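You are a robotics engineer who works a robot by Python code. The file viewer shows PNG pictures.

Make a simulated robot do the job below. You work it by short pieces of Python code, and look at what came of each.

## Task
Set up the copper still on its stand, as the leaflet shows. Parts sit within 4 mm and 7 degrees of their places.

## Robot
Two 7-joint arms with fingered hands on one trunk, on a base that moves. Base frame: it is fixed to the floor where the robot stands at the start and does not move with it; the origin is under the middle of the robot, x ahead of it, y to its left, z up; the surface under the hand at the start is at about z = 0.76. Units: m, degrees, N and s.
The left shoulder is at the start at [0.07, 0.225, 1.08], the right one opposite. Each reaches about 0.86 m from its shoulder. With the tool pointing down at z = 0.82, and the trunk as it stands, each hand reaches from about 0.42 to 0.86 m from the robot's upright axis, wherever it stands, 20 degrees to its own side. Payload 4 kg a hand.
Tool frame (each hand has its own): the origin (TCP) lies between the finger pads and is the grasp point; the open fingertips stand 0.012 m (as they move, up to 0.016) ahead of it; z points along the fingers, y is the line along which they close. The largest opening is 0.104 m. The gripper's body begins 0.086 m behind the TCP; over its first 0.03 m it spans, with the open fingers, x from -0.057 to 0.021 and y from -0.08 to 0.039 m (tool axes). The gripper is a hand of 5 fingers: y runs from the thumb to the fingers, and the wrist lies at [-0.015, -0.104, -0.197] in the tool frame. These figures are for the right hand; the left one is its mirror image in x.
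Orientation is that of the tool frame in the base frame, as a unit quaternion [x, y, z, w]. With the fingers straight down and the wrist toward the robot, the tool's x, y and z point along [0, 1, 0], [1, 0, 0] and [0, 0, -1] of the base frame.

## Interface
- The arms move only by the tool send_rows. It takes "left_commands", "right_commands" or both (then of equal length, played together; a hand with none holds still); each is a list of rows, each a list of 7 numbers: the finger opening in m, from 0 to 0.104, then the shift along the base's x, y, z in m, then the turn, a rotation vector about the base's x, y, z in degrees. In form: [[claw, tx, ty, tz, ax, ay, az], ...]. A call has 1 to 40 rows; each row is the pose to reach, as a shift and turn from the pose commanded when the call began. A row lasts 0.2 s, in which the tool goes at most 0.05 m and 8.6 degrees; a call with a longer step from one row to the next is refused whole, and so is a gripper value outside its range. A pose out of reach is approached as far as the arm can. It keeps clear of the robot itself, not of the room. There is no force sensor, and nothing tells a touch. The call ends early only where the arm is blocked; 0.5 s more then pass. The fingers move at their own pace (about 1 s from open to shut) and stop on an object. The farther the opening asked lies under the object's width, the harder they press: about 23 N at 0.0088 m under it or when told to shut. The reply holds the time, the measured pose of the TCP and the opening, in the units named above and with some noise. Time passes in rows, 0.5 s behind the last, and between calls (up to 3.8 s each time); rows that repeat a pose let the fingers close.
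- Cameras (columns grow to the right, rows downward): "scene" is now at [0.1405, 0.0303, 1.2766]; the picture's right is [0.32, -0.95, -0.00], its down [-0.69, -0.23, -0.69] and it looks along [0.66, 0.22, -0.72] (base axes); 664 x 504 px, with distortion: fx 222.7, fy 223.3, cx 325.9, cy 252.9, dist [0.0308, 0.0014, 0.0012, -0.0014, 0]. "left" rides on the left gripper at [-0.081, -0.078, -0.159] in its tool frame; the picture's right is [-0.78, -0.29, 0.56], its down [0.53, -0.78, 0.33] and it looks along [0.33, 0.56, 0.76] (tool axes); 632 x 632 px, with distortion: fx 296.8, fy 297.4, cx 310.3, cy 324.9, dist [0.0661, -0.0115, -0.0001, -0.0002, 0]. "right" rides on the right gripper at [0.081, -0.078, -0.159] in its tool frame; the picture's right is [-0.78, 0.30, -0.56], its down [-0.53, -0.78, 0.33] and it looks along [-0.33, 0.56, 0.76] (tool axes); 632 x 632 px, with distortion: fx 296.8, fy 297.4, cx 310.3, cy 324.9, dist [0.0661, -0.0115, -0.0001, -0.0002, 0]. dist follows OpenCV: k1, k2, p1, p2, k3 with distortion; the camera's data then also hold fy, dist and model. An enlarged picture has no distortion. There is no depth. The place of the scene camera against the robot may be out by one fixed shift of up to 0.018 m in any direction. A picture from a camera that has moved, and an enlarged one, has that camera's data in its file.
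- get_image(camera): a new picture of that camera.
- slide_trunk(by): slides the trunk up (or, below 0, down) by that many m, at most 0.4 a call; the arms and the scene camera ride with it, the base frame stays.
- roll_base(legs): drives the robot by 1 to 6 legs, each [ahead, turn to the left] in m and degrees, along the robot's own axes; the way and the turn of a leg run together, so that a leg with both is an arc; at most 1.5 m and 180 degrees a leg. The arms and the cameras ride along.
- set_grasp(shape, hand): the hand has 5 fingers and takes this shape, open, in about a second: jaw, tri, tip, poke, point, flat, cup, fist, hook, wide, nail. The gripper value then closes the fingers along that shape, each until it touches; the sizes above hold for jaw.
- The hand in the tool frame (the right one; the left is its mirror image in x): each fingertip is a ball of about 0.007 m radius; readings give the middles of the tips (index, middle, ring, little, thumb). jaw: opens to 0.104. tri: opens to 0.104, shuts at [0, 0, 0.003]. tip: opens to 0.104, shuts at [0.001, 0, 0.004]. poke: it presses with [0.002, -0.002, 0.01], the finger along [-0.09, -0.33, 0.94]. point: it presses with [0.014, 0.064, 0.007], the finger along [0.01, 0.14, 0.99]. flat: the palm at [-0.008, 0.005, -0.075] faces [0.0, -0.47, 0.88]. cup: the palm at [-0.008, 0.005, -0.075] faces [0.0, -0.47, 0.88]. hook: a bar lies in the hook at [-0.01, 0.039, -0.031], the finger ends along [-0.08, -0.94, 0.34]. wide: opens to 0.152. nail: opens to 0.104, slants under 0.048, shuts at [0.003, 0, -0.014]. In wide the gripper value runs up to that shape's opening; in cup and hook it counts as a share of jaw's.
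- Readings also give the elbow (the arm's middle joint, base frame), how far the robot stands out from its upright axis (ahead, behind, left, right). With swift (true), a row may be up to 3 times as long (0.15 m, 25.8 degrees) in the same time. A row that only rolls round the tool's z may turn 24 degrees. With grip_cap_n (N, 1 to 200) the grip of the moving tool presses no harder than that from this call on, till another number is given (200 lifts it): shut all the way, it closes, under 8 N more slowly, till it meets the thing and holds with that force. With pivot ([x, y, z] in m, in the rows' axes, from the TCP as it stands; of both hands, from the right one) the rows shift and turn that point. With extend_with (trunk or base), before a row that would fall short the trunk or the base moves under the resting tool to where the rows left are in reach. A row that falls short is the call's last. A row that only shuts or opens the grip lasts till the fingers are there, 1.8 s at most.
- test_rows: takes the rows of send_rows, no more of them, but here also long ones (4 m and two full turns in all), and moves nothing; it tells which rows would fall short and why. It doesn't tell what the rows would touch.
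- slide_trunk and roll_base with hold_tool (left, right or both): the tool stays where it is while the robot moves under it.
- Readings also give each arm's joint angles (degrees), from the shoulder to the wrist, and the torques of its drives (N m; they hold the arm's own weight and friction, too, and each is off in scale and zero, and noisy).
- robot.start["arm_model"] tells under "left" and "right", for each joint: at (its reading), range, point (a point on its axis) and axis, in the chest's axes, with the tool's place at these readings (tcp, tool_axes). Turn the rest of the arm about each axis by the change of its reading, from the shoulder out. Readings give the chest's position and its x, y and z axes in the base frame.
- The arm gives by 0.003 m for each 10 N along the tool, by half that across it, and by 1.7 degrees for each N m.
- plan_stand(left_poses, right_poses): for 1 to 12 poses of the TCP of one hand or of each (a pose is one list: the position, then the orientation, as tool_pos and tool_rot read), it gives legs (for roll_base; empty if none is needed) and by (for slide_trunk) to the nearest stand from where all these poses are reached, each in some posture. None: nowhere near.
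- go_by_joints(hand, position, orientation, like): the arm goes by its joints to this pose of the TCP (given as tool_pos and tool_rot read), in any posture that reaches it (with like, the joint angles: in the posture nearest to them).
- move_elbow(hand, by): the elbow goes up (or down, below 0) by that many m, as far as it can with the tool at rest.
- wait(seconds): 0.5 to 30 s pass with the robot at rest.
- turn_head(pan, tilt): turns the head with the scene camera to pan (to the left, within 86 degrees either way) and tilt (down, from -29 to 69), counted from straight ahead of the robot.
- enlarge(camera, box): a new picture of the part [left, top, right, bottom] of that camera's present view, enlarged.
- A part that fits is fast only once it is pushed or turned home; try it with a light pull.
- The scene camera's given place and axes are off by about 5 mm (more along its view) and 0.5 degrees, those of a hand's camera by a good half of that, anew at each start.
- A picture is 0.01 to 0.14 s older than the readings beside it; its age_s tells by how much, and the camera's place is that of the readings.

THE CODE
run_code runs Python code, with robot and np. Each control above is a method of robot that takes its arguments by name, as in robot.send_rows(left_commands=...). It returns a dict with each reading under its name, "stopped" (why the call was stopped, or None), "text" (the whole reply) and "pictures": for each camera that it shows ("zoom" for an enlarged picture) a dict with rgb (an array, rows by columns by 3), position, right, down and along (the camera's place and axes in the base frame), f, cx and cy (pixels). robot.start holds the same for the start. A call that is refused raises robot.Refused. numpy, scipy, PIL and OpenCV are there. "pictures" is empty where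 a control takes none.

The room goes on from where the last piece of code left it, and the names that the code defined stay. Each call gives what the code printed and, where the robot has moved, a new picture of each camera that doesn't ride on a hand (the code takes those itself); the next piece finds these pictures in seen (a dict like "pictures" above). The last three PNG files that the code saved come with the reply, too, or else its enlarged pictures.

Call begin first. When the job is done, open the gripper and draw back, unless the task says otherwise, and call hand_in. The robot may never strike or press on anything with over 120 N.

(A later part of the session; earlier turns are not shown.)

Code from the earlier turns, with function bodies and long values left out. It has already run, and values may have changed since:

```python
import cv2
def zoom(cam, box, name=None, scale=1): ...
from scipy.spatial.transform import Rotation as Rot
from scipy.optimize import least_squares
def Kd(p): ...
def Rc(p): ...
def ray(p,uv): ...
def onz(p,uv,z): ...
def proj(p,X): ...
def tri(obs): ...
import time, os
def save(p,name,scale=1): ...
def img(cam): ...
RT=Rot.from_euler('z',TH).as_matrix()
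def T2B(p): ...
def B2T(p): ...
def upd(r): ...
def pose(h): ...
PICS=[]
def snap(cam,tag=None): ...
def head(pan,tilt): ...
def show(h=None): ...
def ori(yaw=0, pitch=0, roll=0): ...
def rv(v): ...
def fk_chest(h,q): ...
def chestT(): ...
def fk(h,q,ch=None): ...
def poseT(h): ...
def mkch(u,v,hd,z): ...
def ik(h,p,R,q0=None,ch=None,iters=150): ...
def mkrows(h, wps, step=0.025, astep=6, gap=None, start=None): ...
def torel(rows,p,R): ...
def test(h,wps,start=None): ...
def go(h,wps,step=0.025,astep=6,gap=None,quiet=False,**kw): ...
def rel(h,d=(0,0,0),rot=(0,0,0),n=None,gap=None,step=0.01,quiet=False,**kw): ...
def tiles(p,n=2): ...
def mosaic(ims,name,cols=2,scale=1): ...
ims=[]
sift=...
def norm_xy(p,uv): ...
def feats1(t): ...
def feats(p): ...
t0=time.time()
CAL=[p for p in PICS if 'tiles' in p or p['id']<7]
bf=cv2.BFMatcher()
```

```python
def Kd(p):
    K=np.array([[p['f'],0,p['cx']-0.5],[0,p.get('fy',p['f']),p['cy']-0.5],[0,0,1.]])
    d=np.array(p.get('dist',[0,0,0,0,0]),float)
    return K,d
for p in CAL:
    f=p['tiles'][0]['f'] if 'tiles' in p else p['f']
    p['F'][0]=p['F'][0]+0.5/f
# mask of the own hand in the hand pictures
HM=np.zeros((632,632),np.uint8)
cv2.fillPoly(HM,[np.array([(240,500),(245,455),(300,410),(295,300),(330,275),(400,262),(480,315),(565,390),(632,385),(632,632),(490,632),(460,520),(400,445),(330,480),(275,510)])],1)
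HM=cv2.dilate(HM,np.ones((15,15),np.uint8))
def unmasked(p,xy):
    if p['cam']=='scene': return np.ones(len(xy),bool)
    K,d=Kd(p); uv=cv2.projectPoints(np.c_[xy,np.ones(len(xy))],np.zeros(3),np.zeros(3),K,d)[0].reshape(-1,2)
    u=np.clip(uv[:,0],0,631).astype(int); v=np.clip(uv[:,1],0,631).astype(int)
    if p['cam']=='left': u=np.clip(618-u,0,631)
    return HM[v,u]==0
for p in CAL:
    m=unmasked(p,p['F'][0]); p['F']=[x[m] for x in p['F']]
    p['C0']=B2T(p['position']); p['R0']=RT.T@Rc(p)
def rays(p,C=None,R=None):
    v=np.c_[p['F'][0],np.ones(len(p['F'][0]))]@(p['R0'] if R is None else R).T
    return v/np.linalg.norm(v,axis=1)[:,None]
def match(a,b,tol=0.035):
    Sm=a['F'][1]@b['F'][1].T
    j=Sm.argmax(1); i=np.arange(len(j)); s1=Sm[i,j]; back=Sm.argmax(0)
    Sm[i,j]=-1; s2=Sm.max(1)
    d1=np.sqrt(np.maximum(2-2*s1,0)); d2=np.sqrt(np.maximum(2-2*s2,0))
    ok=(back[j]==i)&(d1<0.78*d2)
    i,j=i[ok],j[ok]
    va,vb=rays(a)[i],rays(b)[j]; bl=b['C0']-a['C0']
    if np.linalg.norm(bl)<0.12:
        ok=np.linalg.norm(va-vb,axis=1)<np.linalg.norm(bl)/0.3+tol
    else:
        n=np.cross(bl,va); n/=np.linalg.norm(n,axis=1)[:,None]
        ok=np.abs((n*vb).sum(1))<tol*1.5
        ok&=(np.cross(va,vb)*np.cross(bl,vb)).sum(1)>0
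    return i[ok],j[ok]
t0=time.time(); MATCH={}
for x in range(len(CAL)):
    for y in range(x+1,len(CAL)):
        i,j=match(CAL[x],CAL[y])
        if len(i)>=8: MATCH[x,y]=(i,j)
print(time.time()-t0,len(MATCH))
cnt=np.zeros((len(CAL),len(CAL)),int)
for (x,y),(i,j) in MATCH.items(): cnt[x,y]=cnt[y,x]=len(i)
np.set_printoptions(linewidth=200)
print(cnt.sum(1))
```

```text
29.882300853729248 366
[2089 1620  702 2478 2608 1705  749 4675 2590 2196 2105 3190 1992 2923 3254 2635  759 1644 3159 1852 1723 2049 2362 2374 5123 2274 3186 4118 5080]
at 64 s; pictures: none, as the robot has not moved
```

```python
par={}
def find(x):
    while par.setdefault(x,x)!=x:
        par[x]=par[par[x]]; x=par[x]
    return x
for (x,y),(i,j) in MATCH.items():
    a,b=CAL[x]['F'][0][i],CAL[y]['F'][0][j]
    if len(i)<10: continue
    E,m=cv2.findEssentialMat(a,b,np.eye(3),cv2.RANSAC,0.999,0.003)
    if m is None or m.sum()<8: continue
    for ii,jj in zip(i[m.ravel()>0],j[m.ravel()>0]): par[find((x,ii))]=find((y,jj))
tr={}
for k in list(par): tr.setdefault(find(k),[]).append(k)
tracks=[t for t in tr.values() if len(t)>=3 and len({k[0] for k in t})==len(t)]
print(len(tr),len(tracks))
RAYS=[rays(p) for p in CAL]
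PTS=[];OB=[]
for t in tracks:
    v=np.array([RAYS[x][i] for x,i in t]); C=np.array([CAL[x]['C0'] for x,i in t])
    M=np.eye(3)-v[:,:,None]*v[:,None,:]; A=M.sum(0)
    if np.linalg.eigvalsh(A)[0]<0.01: continue
    X=np.linalg.solve(A,np.einsum('nij,nj->i',M,C))
    d=X-C; dist=np.linalg.norm(d,axis=1)
    if (np.linalg.norm(d/dist[:,None]-v,axis=1).max()>0.06) or dist.max()>4: continue
    for x,i in t: OB.append((x,len(PTS),i))
    PTS.append(X)
PTS=np.array(PTS);OB=np.array(OB); print(PTS.shape,OB.shape)
def skew(v):
    v=np.atleast_2d(v); z=np.zeros(len(v))
    return np.stack([np.stack([z,-v[:,2],v[:,1]],1),np.stack([v[:,2],z,-v[:,0]],1),np.stack([-v[:,1],v[:,0],z],1)],1)
CAMS=['scene','left','right']
def Rbase(p):
    return Rot.from_euler('z',p['S']['robot x, y, heading'][2]-20.5,degrees=True).as_matrix()
def predpose(p,mnt):
    k=CAMS.index(p['cam']); m=mnt[6*k:6*k+6]
    C=p['C0']+p['R0']@m[:3]; R=p['R0']@rv(m[3:])
    if k==0: C=C+Rbase(p)@mnt[18:21]
    return C,R
import scipy.sparse as sp
def BA(CAL,PTS,OB,mnt=None,iters=15,sig=(0.001,np.radians(0.15))):
    n=len(CAL); mnt=np.zeros(21) if mnt is None else mnt.copy(); PTS=PTS.copy()
    Cs=np.array([p.get('C',p['C0']) for p in CAL]); Rs=np.array([p.get('R',p['R0']) for p in CAL])
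    xy=np.array([CAL[x]['F'][0][i] for x,_,i in OB]); sg=np.array([CAL[x]['F'][2][i] for x,_,i in OB])
    ci,pi=OB[:,0],OB[:,1]; N=len(OB); NP=len(PTS)
    for it in range(iters):
        Xc=np.einsum('nji,nj->ni',Rs[ci],PTS[pi]-Cs[ci]); z=Xc[:,2]
        r=(Xc[:,:2]/z[:,None]-xy)/sg[:,None]; e=np.linalg.norm(r,axis=1)
        c=max(1.5,20*0.6**it); w=1/(1+(e/c)**2)
        D=np.zeros((N,2,3)); D[:,0,0]=D[:,1,1]=1/z; D[:,:,2]=-Xc[:,:2]/z[:,None]**2; D*=(np.sqrt(w)/sg)[:,None,None]
        Jp=D@Rs[ci].transpose(0,2,1); Jc=np.concatenate([-Jp,D@skew(Xc)],2); rw=r*np.sqrt(w)[:,None]
        rows=np.arange(2*N).reshape(N,2,1)
        A=sp.csr_matrix((Jc.ravel(),(np.broadcast_to(rows,Jc.shape).ravel(),np.broadcast_to((6*ci)[:,None,None]+np.arange(6),Jc.shape).ravel())),shape=(2*N,6*n+21))
        B=sp.csr_matrix((Jp.ravel(),(np.broadcast_to(rows,Jp.shape).ravel(),np.broadcast_to((3*pi)[:,None,None]+np.arange(3),Jp.shape).ravel())),shape=(2*N,3*NP))
        Vb=np.zeros((NP,3,3)); np.add.at(Vb,pi,Jp.transpose(0,2,1)@Jp); Vi=np.linalg.inv(Vb+np.eye(3)*10)
        Vi=sp.bsr_matrix((Vi,np.arange(NP),np.arange(NP+1)))
        W=A.T@B; H=(A.T@A-W@Vi@W.T).toarray(); gb=B.T@rw.ravel(); g=A.T@rw.ravel()-W@(Vi@gb)
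        RES=[]
        for k,p in enumerate(CAL):
            C,R=predpose(p,mnt); kk=CAMS.index(p['cam'])
            res=np.r_[Cs[k]-C,Rot.from_matrix(R.T@Rs[k]).as_rotvec()]; RES.append(res)
            J=np.zeros((6,6*n+21)); J[:,6*k:6*k+6]=np.eye(6); J[:3,6*n+6*kk:6*n+6*kk+3]=-p['R0']; J[3:,6*n+6*kk+3:6*n+6*kk+6]=-np.eye(3)
            if kk==0: J[:3,6*n+18:]=-Rbase(p)
            ww=1/np.r_[[sig[0]]*3,[sig[1]]*3]*p.get('wt',1)
            H+=(J*ww[:,None]**2).T@J; g+=J.T@(ww**2*res)
        pw=1/np.r_[[.005]*3,[.009]*3,[.003]*3,[.005]*3,[.003]*3,[.005]*3,[.01]*3]
        H[6*n:,6*n:]+=np.diag(pw**2); g[6*n:]+=pw**2*mnt
        dx=-np.linalg.solve(H,g); dp=-Vi@(gb+W.T@dx)
        PTS+=dp.reshape(-1,3); mnt+=dx[6*n:]
        for k in range(n): Cs[k]+=dx[6*k:6*k+3]; Rs[k]=Rs[k]@rv(dx[6*k+3:6*k+6])
    print('median err',np.median(e),'inl',(e<2).mean())
    for k,p in enumerate(CAL): p['C']=Cs[k]; p['R']=Rs[k]
    sd=np.sqrt(np.diag(np.linalg.inv(H)))[6*n:]
    return PTS,mnt,np.array(RES),e,sd
PTS2,MNT,RES,E,sd=BA(CAL,PTS,OB)
for k,c in enumerate(CAMS): print(c,MNT[6*k:6*k+3]*1000,np.degrees(MNT[6*k+3:6*k+6]),'sd',sd[6*k:6*k+3]*1000)
print(MNT[18:]*1000,sd[18:]*1000)
for k,p in enumerate(CAL): print(p['id'],p['cam'],(OB[:,0]==k).sum(),(RES[k,:3]*1000).round(1),np.degrees(RES[k,3:]).round(2))
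```

```text
5625 2462
(1983, 3) (10701, 3)
median err 0.5535385147898673 inl 0.8866461078403888
scene [ 1.8313 -4.599   3.9423] [-0.3498  0.35    0.1561] sd [1.071  1.7343 1.5497]
left [-0.7795  0.7836  2.9217] [-0.1167  0.0467 -0.2076] sd [0.7995 0.6419 0.9307]
right [ 2.8904 -1.4341 -0.9254] [ 0.0716  0.1653 -0.2009] sd [0.8255 0.6191 0.9028]
[-2.4546 -5.6328  4.5268] [1.218  1.2528 2.4312]
0 scene 303 [ 1.8 -1.3  0.1] [ 0.   -0.01  0.01]
1 left 218 [-0.8 -0.1  0.2] [-0.03 -0.04 -0.04]
2 right 81 [-0.3  0.4 -0.5] [ 0.03  0.01 -0.03]
3 scene 334 [ 1.3 -1.4  0.1] [ 0.02 -0.01  0.  ]
4 scene 329 [ 1.  -1.2  0.1] [ 0.01 -0.01  0.  ]
5 left 223 [ 0.3  0.6 -0.3] [ 0.07  0.   -0.01]
6 right 91 [ 0.4  0.1 -0.1] [-0.04  0.01 -0.  ]
10 scene 617 [-1.4  0.4 -0.7] [ 0.01  0.01 -0.  ]
11 left 375 [ 0.5  0.2 -0.4] [0.   0.03 0.03]
12 right 352 [-0.3 -0.1 -0.3] [0.03 0.06 0.08]
13 right 325 [ 0.8 -0.7  0.2] [ 0.    0.04 -0.05]
14 right 513 [0.3 0.6 1. ] [-0.02 -0.04  0.06]
15 right 395 [ 0.2 -0.6  0.2] [0.03 0.03 0.01]
16 right 490 [-0.  -0.7 -0.4] [0.06 0.05 0.03]
17 right 469 [0.5 0.8 0.8] [ 0.02 -0.03 -0.04]
18 right 435 [-0.8 -0.1 -0.2] [-0.    0.05 -0.05]
19 right 117 [ 1.   0.4 -0.8] [-0.06 -0.1  -0.02]
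20 right 284 [-0.6 -0.4  0. ] [-0.02 -0.02 -0.05]
21 left 457 [ 0.6  0.4 -0.8] [-0.04 -0.01  0.04]
22 left 273 [-0.6  1.3  1.5] [0.01 0.05 0.02]
23 left 238 [-1.4  0.1  0.2] [-0.05  0.05  0.02]
24 left 377 [ 0.1  0.2 -0.2] [-0.03 -0.04 -0.07]
25 left 319 [ 0.8 -0.1 -0.3] [ 0.    0.02 -0.13]
26 left 352 [ 0.5 -0.6  0. ] [ 0.02 -0.04  0.08]
27 scene 657 [-1.5  0.5 -0.5] [0.01 0.01 0.  ]
28 scene 312 [ 0.1 -0.2  0.4] [-0.03  0.01  0.  ]
29 scene 449 [-1.4  0.4 -0.3] [-0.01  0.01 -0.01]
30 scene 531 [0.3 0.6 0.8] [-0.05  0.01  0.  ]
31 scene 785 [-1.3  0.4  0.2] [ 0.    0.02 -0.  ]
at 64 s; pictures: none, as the robot has not moved
```

```python
def PJ(p,X,t=None):
    K,d=Kd(t or p); X=np.array(X,float); c=(X.reshape(-1,3)-p['C'])@p['R']
    z=np.where(c[:,2]>0.01,c[:,2],np.nan); x,y=c[:,0]/z,c[:,1]/z; r2=x*x+y*y
    if d.any():
        r2=np.where(r2>5,np.nan,r2)
        f=1+d[0]*r2+d[1]*r2*r2; x,y=x*f+2*d[2]*x*y+d[3]*(r2+2*x*x),y*f+d[2]*(r2+2*y*y)+2*d[3]*x*y
    uv=np.c_[K[0,0]*x+K[0,2],K[1,1]*y+K[1,2]]
    return uv if X.ndim>1 else uv[0]
def sample(p,Xs):
    sh=Xs.shape[:2]; out=np.zeros(sh+(3,),np.uint8)
    for t in sorted([p]+p.get('tiles',[]),key=lambda t:t['f']):
        uv=np.nan_to_num(PJ(p,Xs.reshape(-1,3),t),nan=-99).reshape(sh+(2,)).astype(np.float32); H,W=t['rgb'].shape[:2]
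        m=(uv[...,0]>=0)&(uv[...,0]<=W-1)&(uv[...,1]>=0)&(uv[...,1]<=H-1)
        if m.any(): out[m]=cv2.remap(t['rgb'],uv[...,0],uv[...,1],cv2.INTER_CUBIC,borderMode=cv2.BORDER_REPLICATE)[m]
    return out
def vview(p,X,half,n=500):
    X=np.array(X,float); a=X-p['C']; D=np.linalg.norm(a); a/=D
    r=np.cross(a,[0,0,1.]); r/=np.linalg.norm(r); d=np.cross(a,r)
    g=(np.arange(n)+0.5-n/2)/(n/2)*half
    Xs=X+g[None,:,None]*r+g[:,None,None]*d
    return dict(rgb=sample(p,Xs),C=p['C'],R=np.c_[r,d,a],f=D*(n/2)/half,cx=n/2,cy=n/2,id=p['id'],cam=p['cam'],D=D)
def RAY(v,uv):
    n=norm_xy(v,uv); d=np.c_[n,np.ones(len(n))]@v['R'].T; d/=np.linalg.norm(d,axis=1)[:,None]
    return d if np.ndim(uv)>1 else d[0]
def ONZ(v,uv,z):
    d=RAY(v,uv); return v['C']+d*np.asarray((z-v['C'][2])/d[...,2])[...,None]
def TRI(obs):
    A=np.zeros((3,3));b=np.zeros(3)
    for p,uv in obs:
        v=RAY(p,uv);M=np.eye(3)-np.outer(v,v);A+=M;b+=M@p['C']
    X=np.linalg.solve(A,b)
    return X,[np.round(PJ(p,X)-uv,1) for p,uv in obs]
def circ(c,r,n=72,ax=(0,0,1)):
    ax=np.array(ax,float); ax/=np.linalg.norm(ax); e1=np.cross([0,1,0],ax) if abs(ax[1])<0.9 else np.cross([1,0,0],ax); e1/=np.linalg.norm(e1); e2=np.cross(ax,e1)
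    a=np.arange(n)*2*np.pi/n; return np.array(c)+r*(np.cos(a)[:,None]*e1+np.sin(a)[:,None]*e2)
def draw(v,curves=(),label=True):
    im=v['rgb'].copy(); cols=[(0,255,0),(0,255,255),(255,0,255),(255,255,0),(0,120,255),(255,255,255)]
    for k,cu in enumerate(curves):
        for uv in PJ(v,np.atleast_2d(cu)):
            if np.isfinite(uv).all() and np.abs(uv).max()<5000: cv2.circle(im,(int(round(uv[0]*16)),int(round(uv[1]*16))),14,cols[k%6],-1,cv2.LINE_AA,4)
    if label:
        a=v['R'][:,2]; cv2.putText(im,'%s%d az%d el%d'%(v['cam'][0],v['id'],np.degrees(np.arctan2(a[1],a[0])),np.degrees(np.arcsin(-a[2]))),(4,16),cv2.FONT_HERSHEY_SIMPLEX,0.5,(255,255,255),1,cv2.LINE_AA)
    return im
def visible(p,X):
    uv=PJ(p,X); H,W=p['rgb'].shape[:2]
    if not np.isfinite(uv).all() or uv.min()<8 or uv[0]>W-8 or uv[1]>H-8: return False
    return unmasked(p,norm_xy(p,uv))[0]
def best(X,k=6,pics=None):
    L=[p for p in (pics or CAL) if visible(p,X) and 'tiles' in p]
    L.sort(key=lambda p:np.linalg.norm(np.array(X)-p['C'])/max(t['f'] for t in p['tiles'])); return L[:k]
def look(X,half,pics=None,curves=(),name='a.png',n=420,cols=3,k=6):
    pics=pics or best(X,k); vs=[vview(p,X,half,n) for p in pics]
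    mosaic([draw(v,curves) for v in vs],name,cols); return vs
vs_pot=look([0.82,-0.595,0.82],0.11,name='a.png')
vs_st=look([0.74,-0.41,0.86],0.13,name='b.png')
vs_h=look([0.73,-0.18,0.79],0.1,name='c.png')
```

```text
at 64 s; pictures: a.png, b.png, c.png
```

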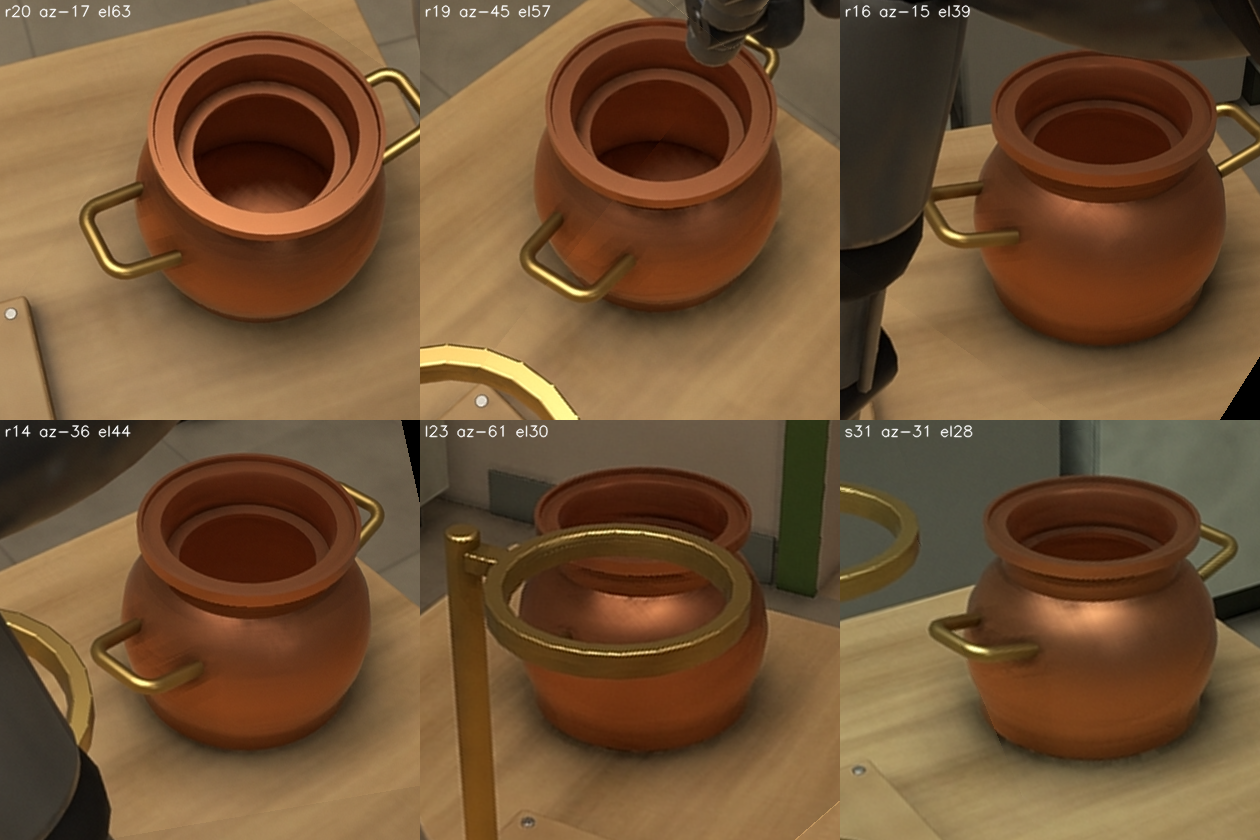

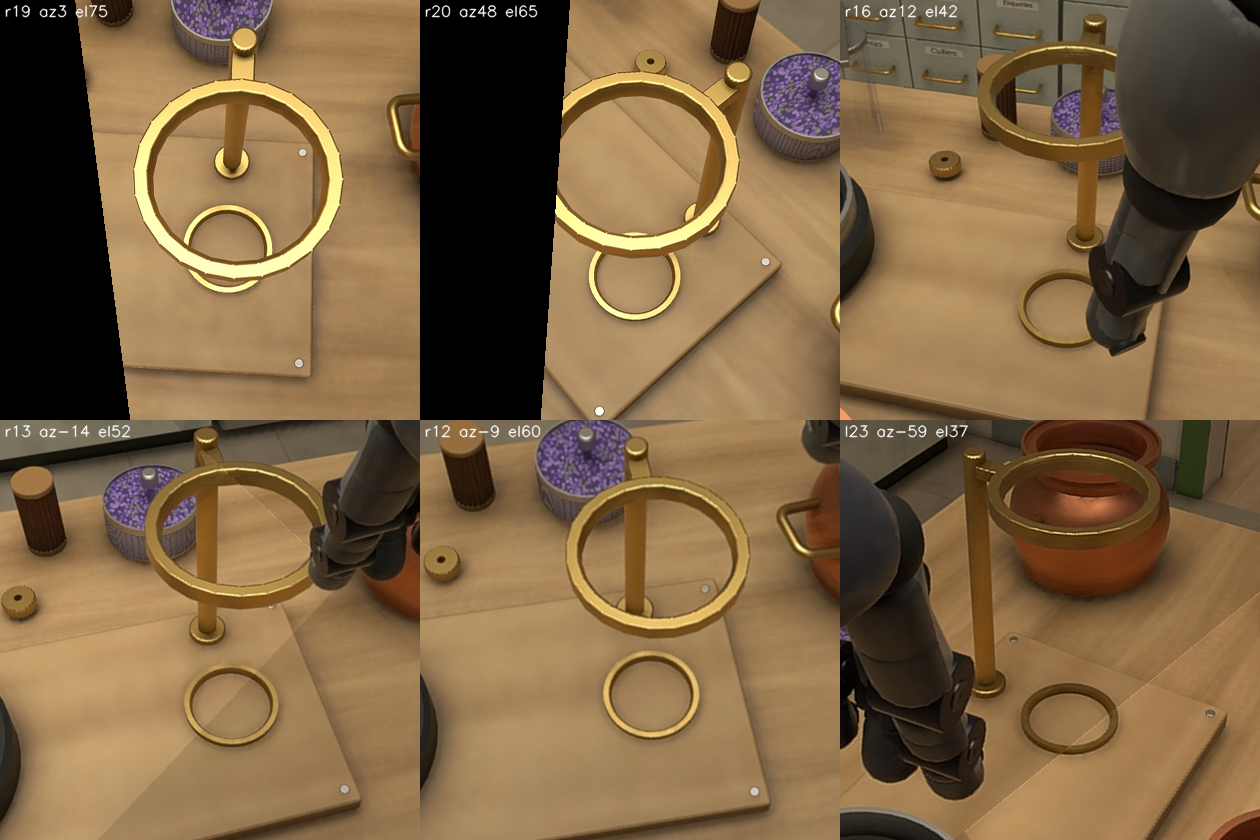

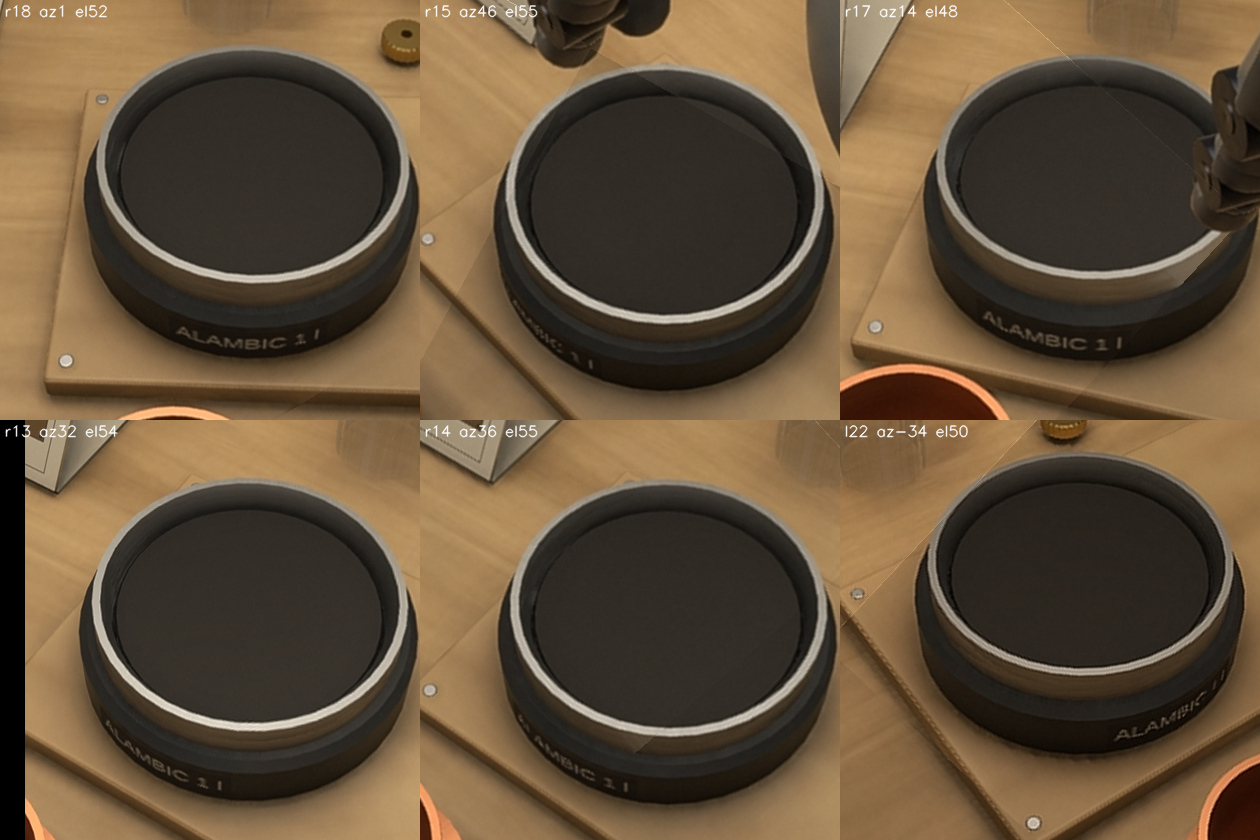

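```python
from scipy.ndimage import map_coordinates, gaussian_filter
def split(vs,pt,cols=3):
    n=vs[0]['rgb'].shape[0]; k=int(pt[1]//n)*cols+int(pt[0]//n); return vs[k],np.array([pt[0]%n,pt[1]%n],float)
def mtri(vs,pts,cols=3):
    X,e=TRI([split(vs,p,cols) for p in pts]); print(X,np.abs(e).max()); return X
def cdist(v,c,r,uv,ax=(0,0,1)):
    P=PJ(v,circ(c,r,360,ax)); i=np.argmin(((P-uv)**2).sum(1)); t=P[(i+1)%360]-P[i-1]; t/=np.linalg.norm(t)
    return t[0]*(uv-P[i])[1]-t[1]*(uv-P[i])[0]
def fitc(vs,pts,c0,r0,cols=3,fix=''):
    ob=[split(vs,p,cols) for p in pts]; x0=np.r_[c0,r0].astype(float); fr=[i for i,k in enumerate('uvzr') if k not in fix]
    def full(y): x=x0.copy(); x[fr]=y; return x
    f=lambda y:[cdist(v,full(y)[:3],full(y)[3],uv) for v,uv in ob]
    s=least_squares(f,x0[fr],x_scale=0.001,diff_step=None); x=full(s.x); print('fit',x,'maxres',np.abs(s.fun).max().round(1)); return x
def edgepts(v,P,Nn,w):
    if 'g' not in v: v['g']=gaussian_filter(v['rgb'].astype(np.float32),(0.8,0.8,0))
    s=np.arange(-w-1,w+1.01,0.25); Q=P[:,None,:]+s[None,:,None]*Nn[:,None,:]
    pr=np.stack([map_coordinates(v['g'][...,c],[Q[...,1],Q[...,0]],order=1,mode='nearest') for c in range(3)],-1)
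    gr=np.linalg.norm(pr[:,4:]-pr[:,:-4],axis=2); ss=s[2:-2]
    pk=(gr[:,1:-1]>=gr[:,2:])&(gr[:,1:-1]>=gr[:,:-2]); gr=gr[:,1:-1]*pk; ss=ss[1:-1]
    k=(gr*np.exp(-0.5*(ss/(w*0.7))**2)).argmax(1); st=gr[np.arange(len(k)),k]
    H,W=v['rgb'].shape[:2]; st=st*((P[:,0]>2)&(P[:,0]<W-3)&(P[:,1]>2)&(P[:,1]<H-3))
    return P+ss[k][:,None]*Nn,st
def refine(vs,x,w=3,fix='',arc=None,its=3,verbose=True):
    # arc: None all, 'near' or 'far' half
    x=np.array(x,float); fr=[i for i,k in enumerate('uvzr') if k not in fix]
    for it in range(its):
        ob=[]
        for v in vs:
            X=circ(x[:3],x[3],120); P=PJ(v,X); T=np.roll(P,-1,0)-np.roll(P,1,0); T/=np.linalg.norm(T,axis=1)[:,None]; Nn=np.c_[T[:,1],-T[:,0]]
            Q,st=edgepts(v,P,Nn,max(1.5,w*0.75**it)); wt=np.clip((st-3)/12,0,1)
            d=v['C'][:2]-x[:2]; dd=(X[:,:2]-x[:2])@d/np.linalg.norm(d)/x[3]
            if arc=='near': wt=wt*(dd>-0.1)
            if arc=='far': wt=wt*(dd<0.1)
            ob.append((v,Q,Nn,wt))
        def full(y): z=x.copy(); z[fr]=y; return z
        def f(y):
            z=full(y); X=circ(z[:3],z[3],120); return np.concatenate([((PJ(v,X)-Q)*Nn).sum(1)*wt for v,Q,Nn,wt in ob])
        s=least_squares(f,x[fr],x_scale=0.001,loss='cauchy',f_scale=0.6); x=full(s.x)
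    W=np.concatenate([o[3] for o in ob])
    if verbose: print('ref',x,'inl %.2f'%(((np.abs(s.fun)<0.8)&(W>0.3)).sum()/len(W)))
    return x
def cc(x): return circ(x[:3],x[3],60)
M={}
M['pot_out']=refine(vs_pot,fitc(vs_pot,[(148,130),(384,130),(266,32),(546,105),(777,105),(138,520),(361,520),(250,454),(984,532),(1202,532),(1093,477),(1105,51)],[0.82,-0.61,0.88],0.055),arc='far')
M['pot_in']=refine(vs_pot,fitc(vs_pot,[(174,132),(359,132),(266,53),(266,212),(571,108),(753,108),(660,182),(162,524),(337,524),(250,468),(250,582),(1007,530),(1179,530),(1093,565),(1093,489)],[0.82,-0.61,0.88],0.045))
M['pot_ledge']=refine(vs_pot,fitc(vs_pot,[(194,165),(336,165),(266,94),(590,138),(730,138),(660,79),(248,514),(180,555),(316,555),(1105,109)],[0.82,-0.61,0.86],0.035),arc='far')
M['ring_in']=refine(vs_st[:2]+vs_st[3:],fitc(vs_st,[(148,178),(329,178),(238,91),(238,265),(637,83),(637,239),(725,160),(581,552),(734,552),(657,487),(657,617),(1003,490),(1147,490),(1075,458),(1075,523)],[0.74,-0.41,0.95],0.04),w=2)
M['ring_out']=refine(vs_st[:2]+vs_st[3:],fitc(vs_st,[(135,178),(342,178),(238,79),(637,71),(738,160),(567,552),(749,552),(657,477),(990,490),(1161,490)],[0.74,-0.41,0.95],0.046),w=2,arc='far')
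M['bring_in']=refine(vs_st[:2]+vs_st[3:],fitc(vs_st,[(189,245),(266,245),(228,210),(596,275),(675,275),(635,313),(190,703),(272,703),(231,668),(231,737),(610,693),(693,693),(651,656),(651,732)],[0.74,-0.41,0.78],0.028),w=2)
M['heat_in']=refine(vs_h,fitc(vs_h,[(105,155),(401,155),(253,53),(253,275),(516,190),(814,190),(665,314),(665,70),(101,600),(399,600),(250,720),(936,560),(1231,560),(1083,666),(1083,459)],[0.73,-0.19,0.82],0.068),w=2)
M['heat_plate']=refine(vs_h,fitc(vs_h,[(120,175),(383,175),(253,76),(531,205),(799,205),(665,96),(116,615),(382,615),(250,509),(951,575),(1211,575),(1083,482)],[0.73,-0.19,0.81],0.06),w=2,arc='far')
M['scrFL']=mtri(vs_h,[(66,360),(428,239),(875,327),(430,690),(1034,823)])
M['scrBL']=mtri(vs_h,[(102,99),(857,594)])
M['scrFR']=mtri(vs_st,[(299,363),(599,411),(345,789),(755,791),(1210,714)])
M['scrBR']=mtri(vs_st,[(302,152),(765,261),(705,588),(1014,638)])
M['posttop']=mtri(vs_st,[(245,40),(738,73),(1094,22),(205,437),(636,447),(974,455)])
mosaic([draw(v,[cc(M[k]) for k in ['pot_out','pot_in','pot_ledge']]) for v in vs_pot],'a.png',3)
mosaic([draw(v,[cc(M[k]) for k in ['ring_in','ring_out','bring_in']]) for v in vs_st],'b.png',3)
```

```text
fit [ 0.8291 -0.6266  0.8714  0.057 ] maxres 1.8
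ref [ 0.8278 -0.6266  0.8733  0.0556] inl 0.39
fit [ 0.8299 -0.6274  0.869   0.045 ] maxres 2.8
ref [ 0.8291 -0.626   0.8704  0.0447] inl 0.86
fit [ 0.8294 -0.627   0.8469  0.0361] maxres 0.8
ref [ 0.8292 -0.6261  0.8484  0.0358] inl 0.42
fit [ 0.732  -0.4241  0.9548  0.0415] maxres 4.3
ref [ 0.7325 -0.4234  0.9542  0.0423] inl 0.88
fit [ 0.7317 -0.4239  0.9567  0.0479] maxres 0.8
ref [ 0.7323 -0.4235  0.9554  0.048 ] inl 0.42
fit [ 0.7331 -0.424   0.7802  0.0286] maxres 1.4
ref [ 0.7325 -0.4235  0.7812  0.0293] inl 0.88
fit [ 0.7324 -0.1995  0.8292  0.0657] maxres 4.9
ref [ 0.733  -0.1989  0.8286  0.066 ] inl 0.97
fit [ 0.733  -0.1994  0.8166  0.0602] maxres 1.4
ref [ 0.7331 -0.199   0.8167  0.0596] inl 0.51
[ 0.6535 -0.1192  0.7771] 0.9
[ 0.8133 -0.1194  0.7765] 0.2
[ 0.6526 -0.4787  0.7759] 0.7
[ 0.8118 -0.4785  0.778 ] 0.3
[ 0.8003 -0.4235  0.9578] 1.2
at 64 s; pictures: a.png, b.png
```

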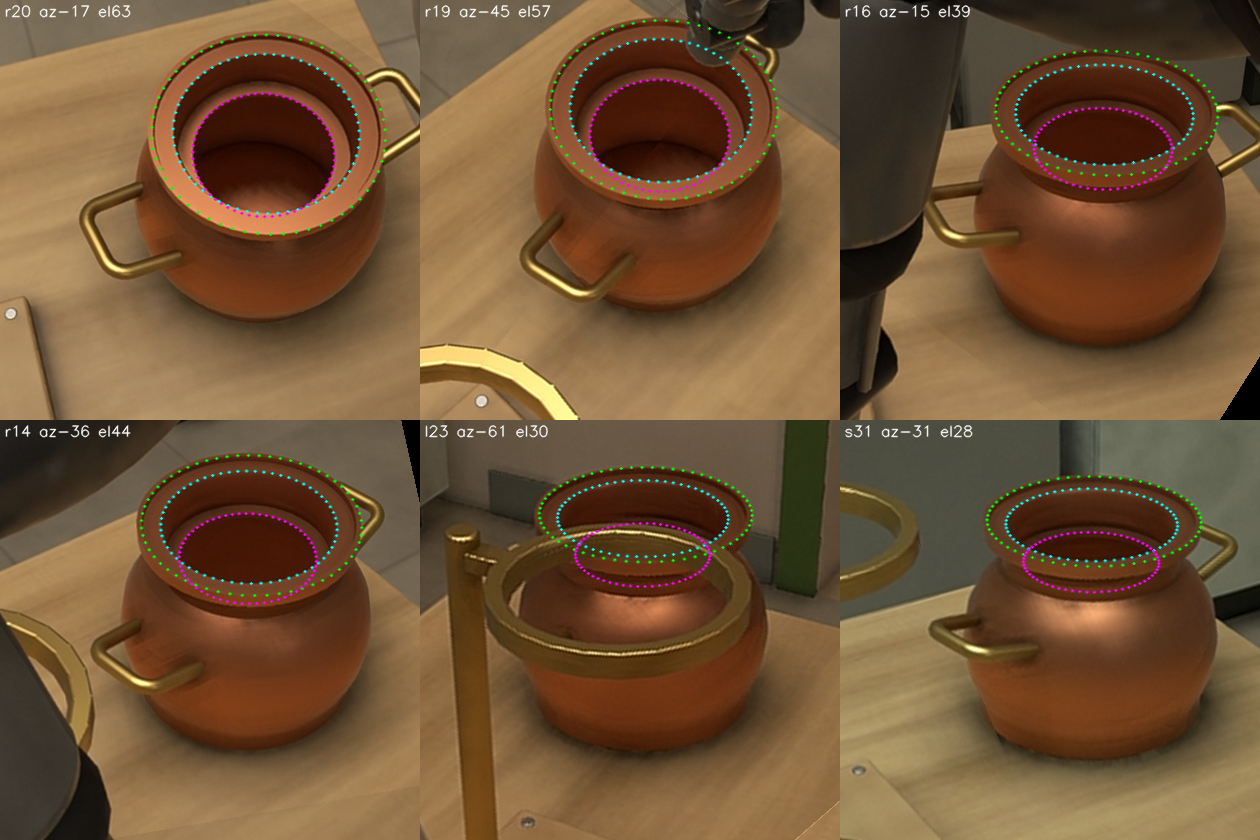

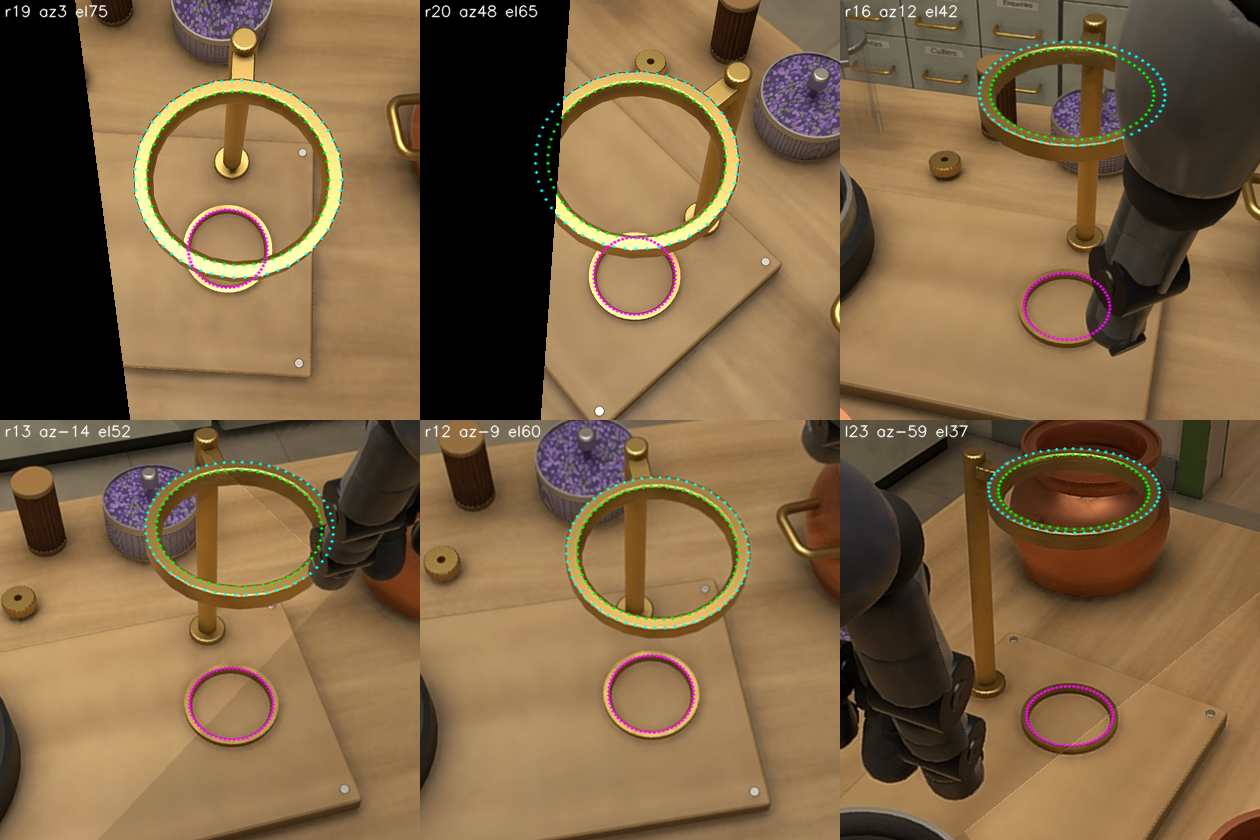

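```python
vs_b=look([0.455,0.125,0.8],0.065,name='a.png')
vs_sv=look([0.58,0.075,0.775],0.06,name='b.png')
vs_d=look([0.545,0.275,0.8],0.085,name='c.png')
```

```text
at 64 s; pictures: a.png, b.png, c.png
```

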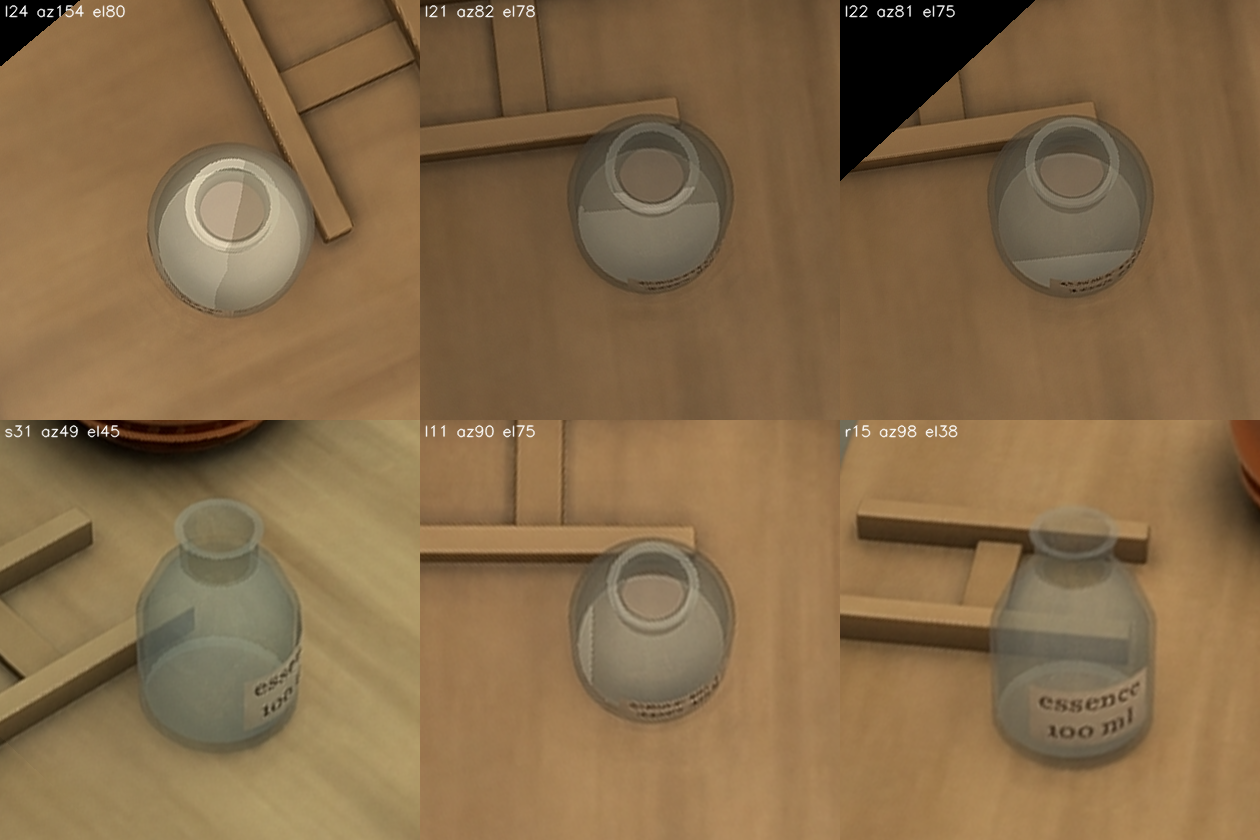

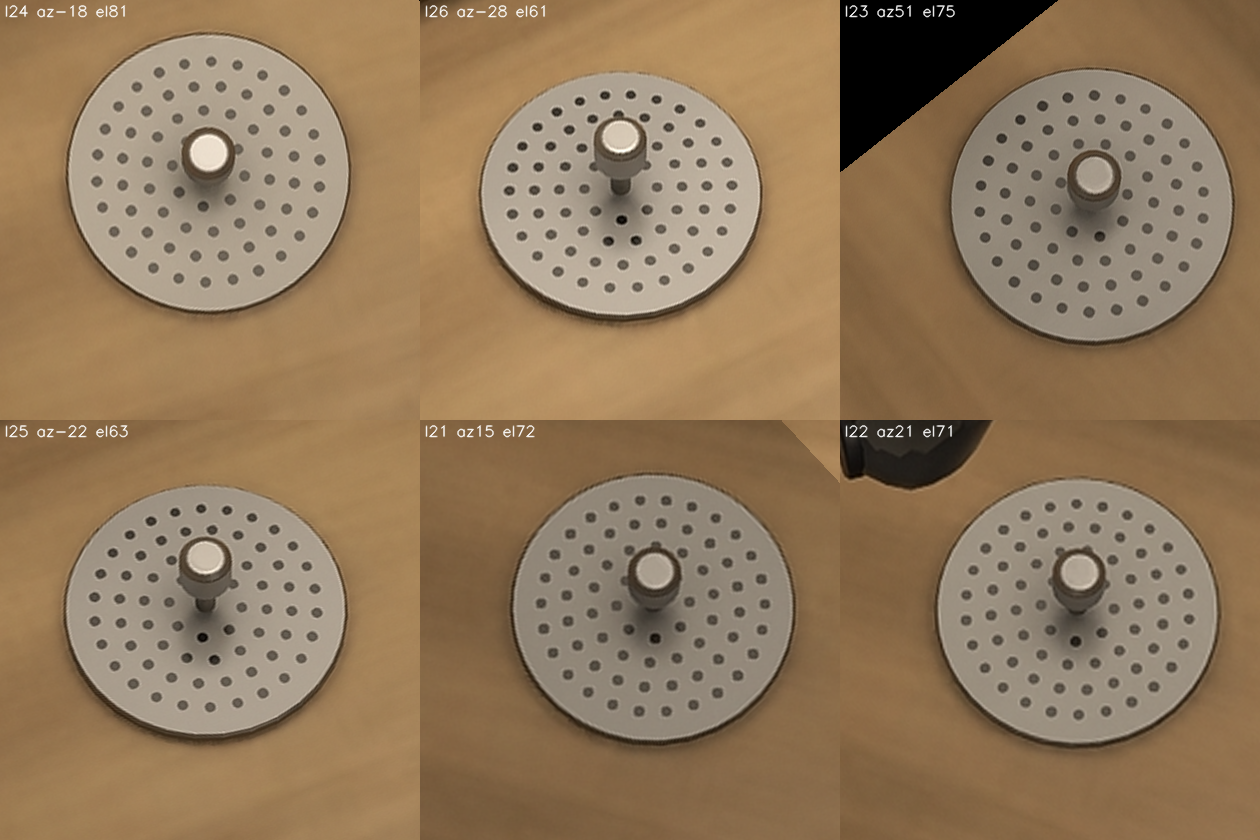

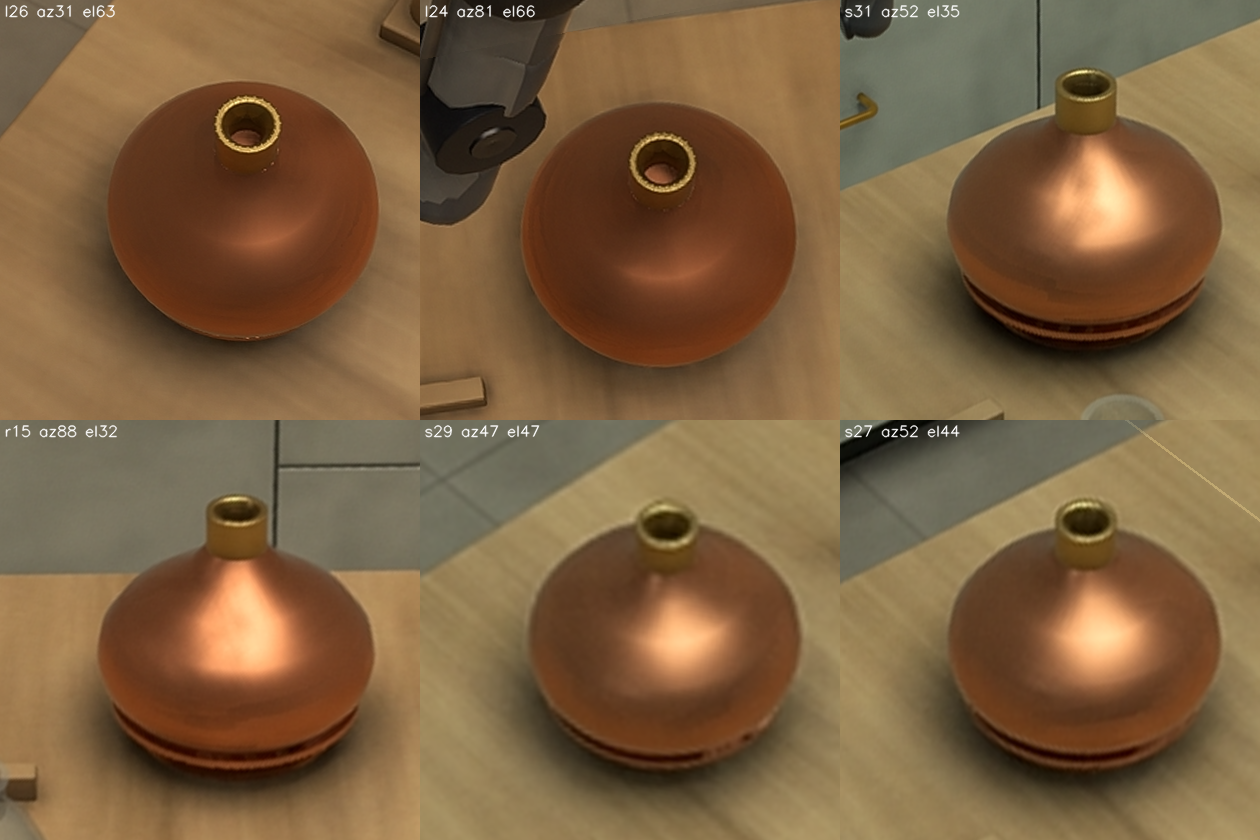

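```python
vs_col=look([0.55,-0.31,0.8],0.075,name='a.png')
vs_cup=look([0.55,-0.17,0.8],0.07,name='b.png')
vs_coil=look([0.43,-0.16,0.84],0.075,name='c.png')
```

```text
at 64 s; pictures: a.png, b.png, c.png
```

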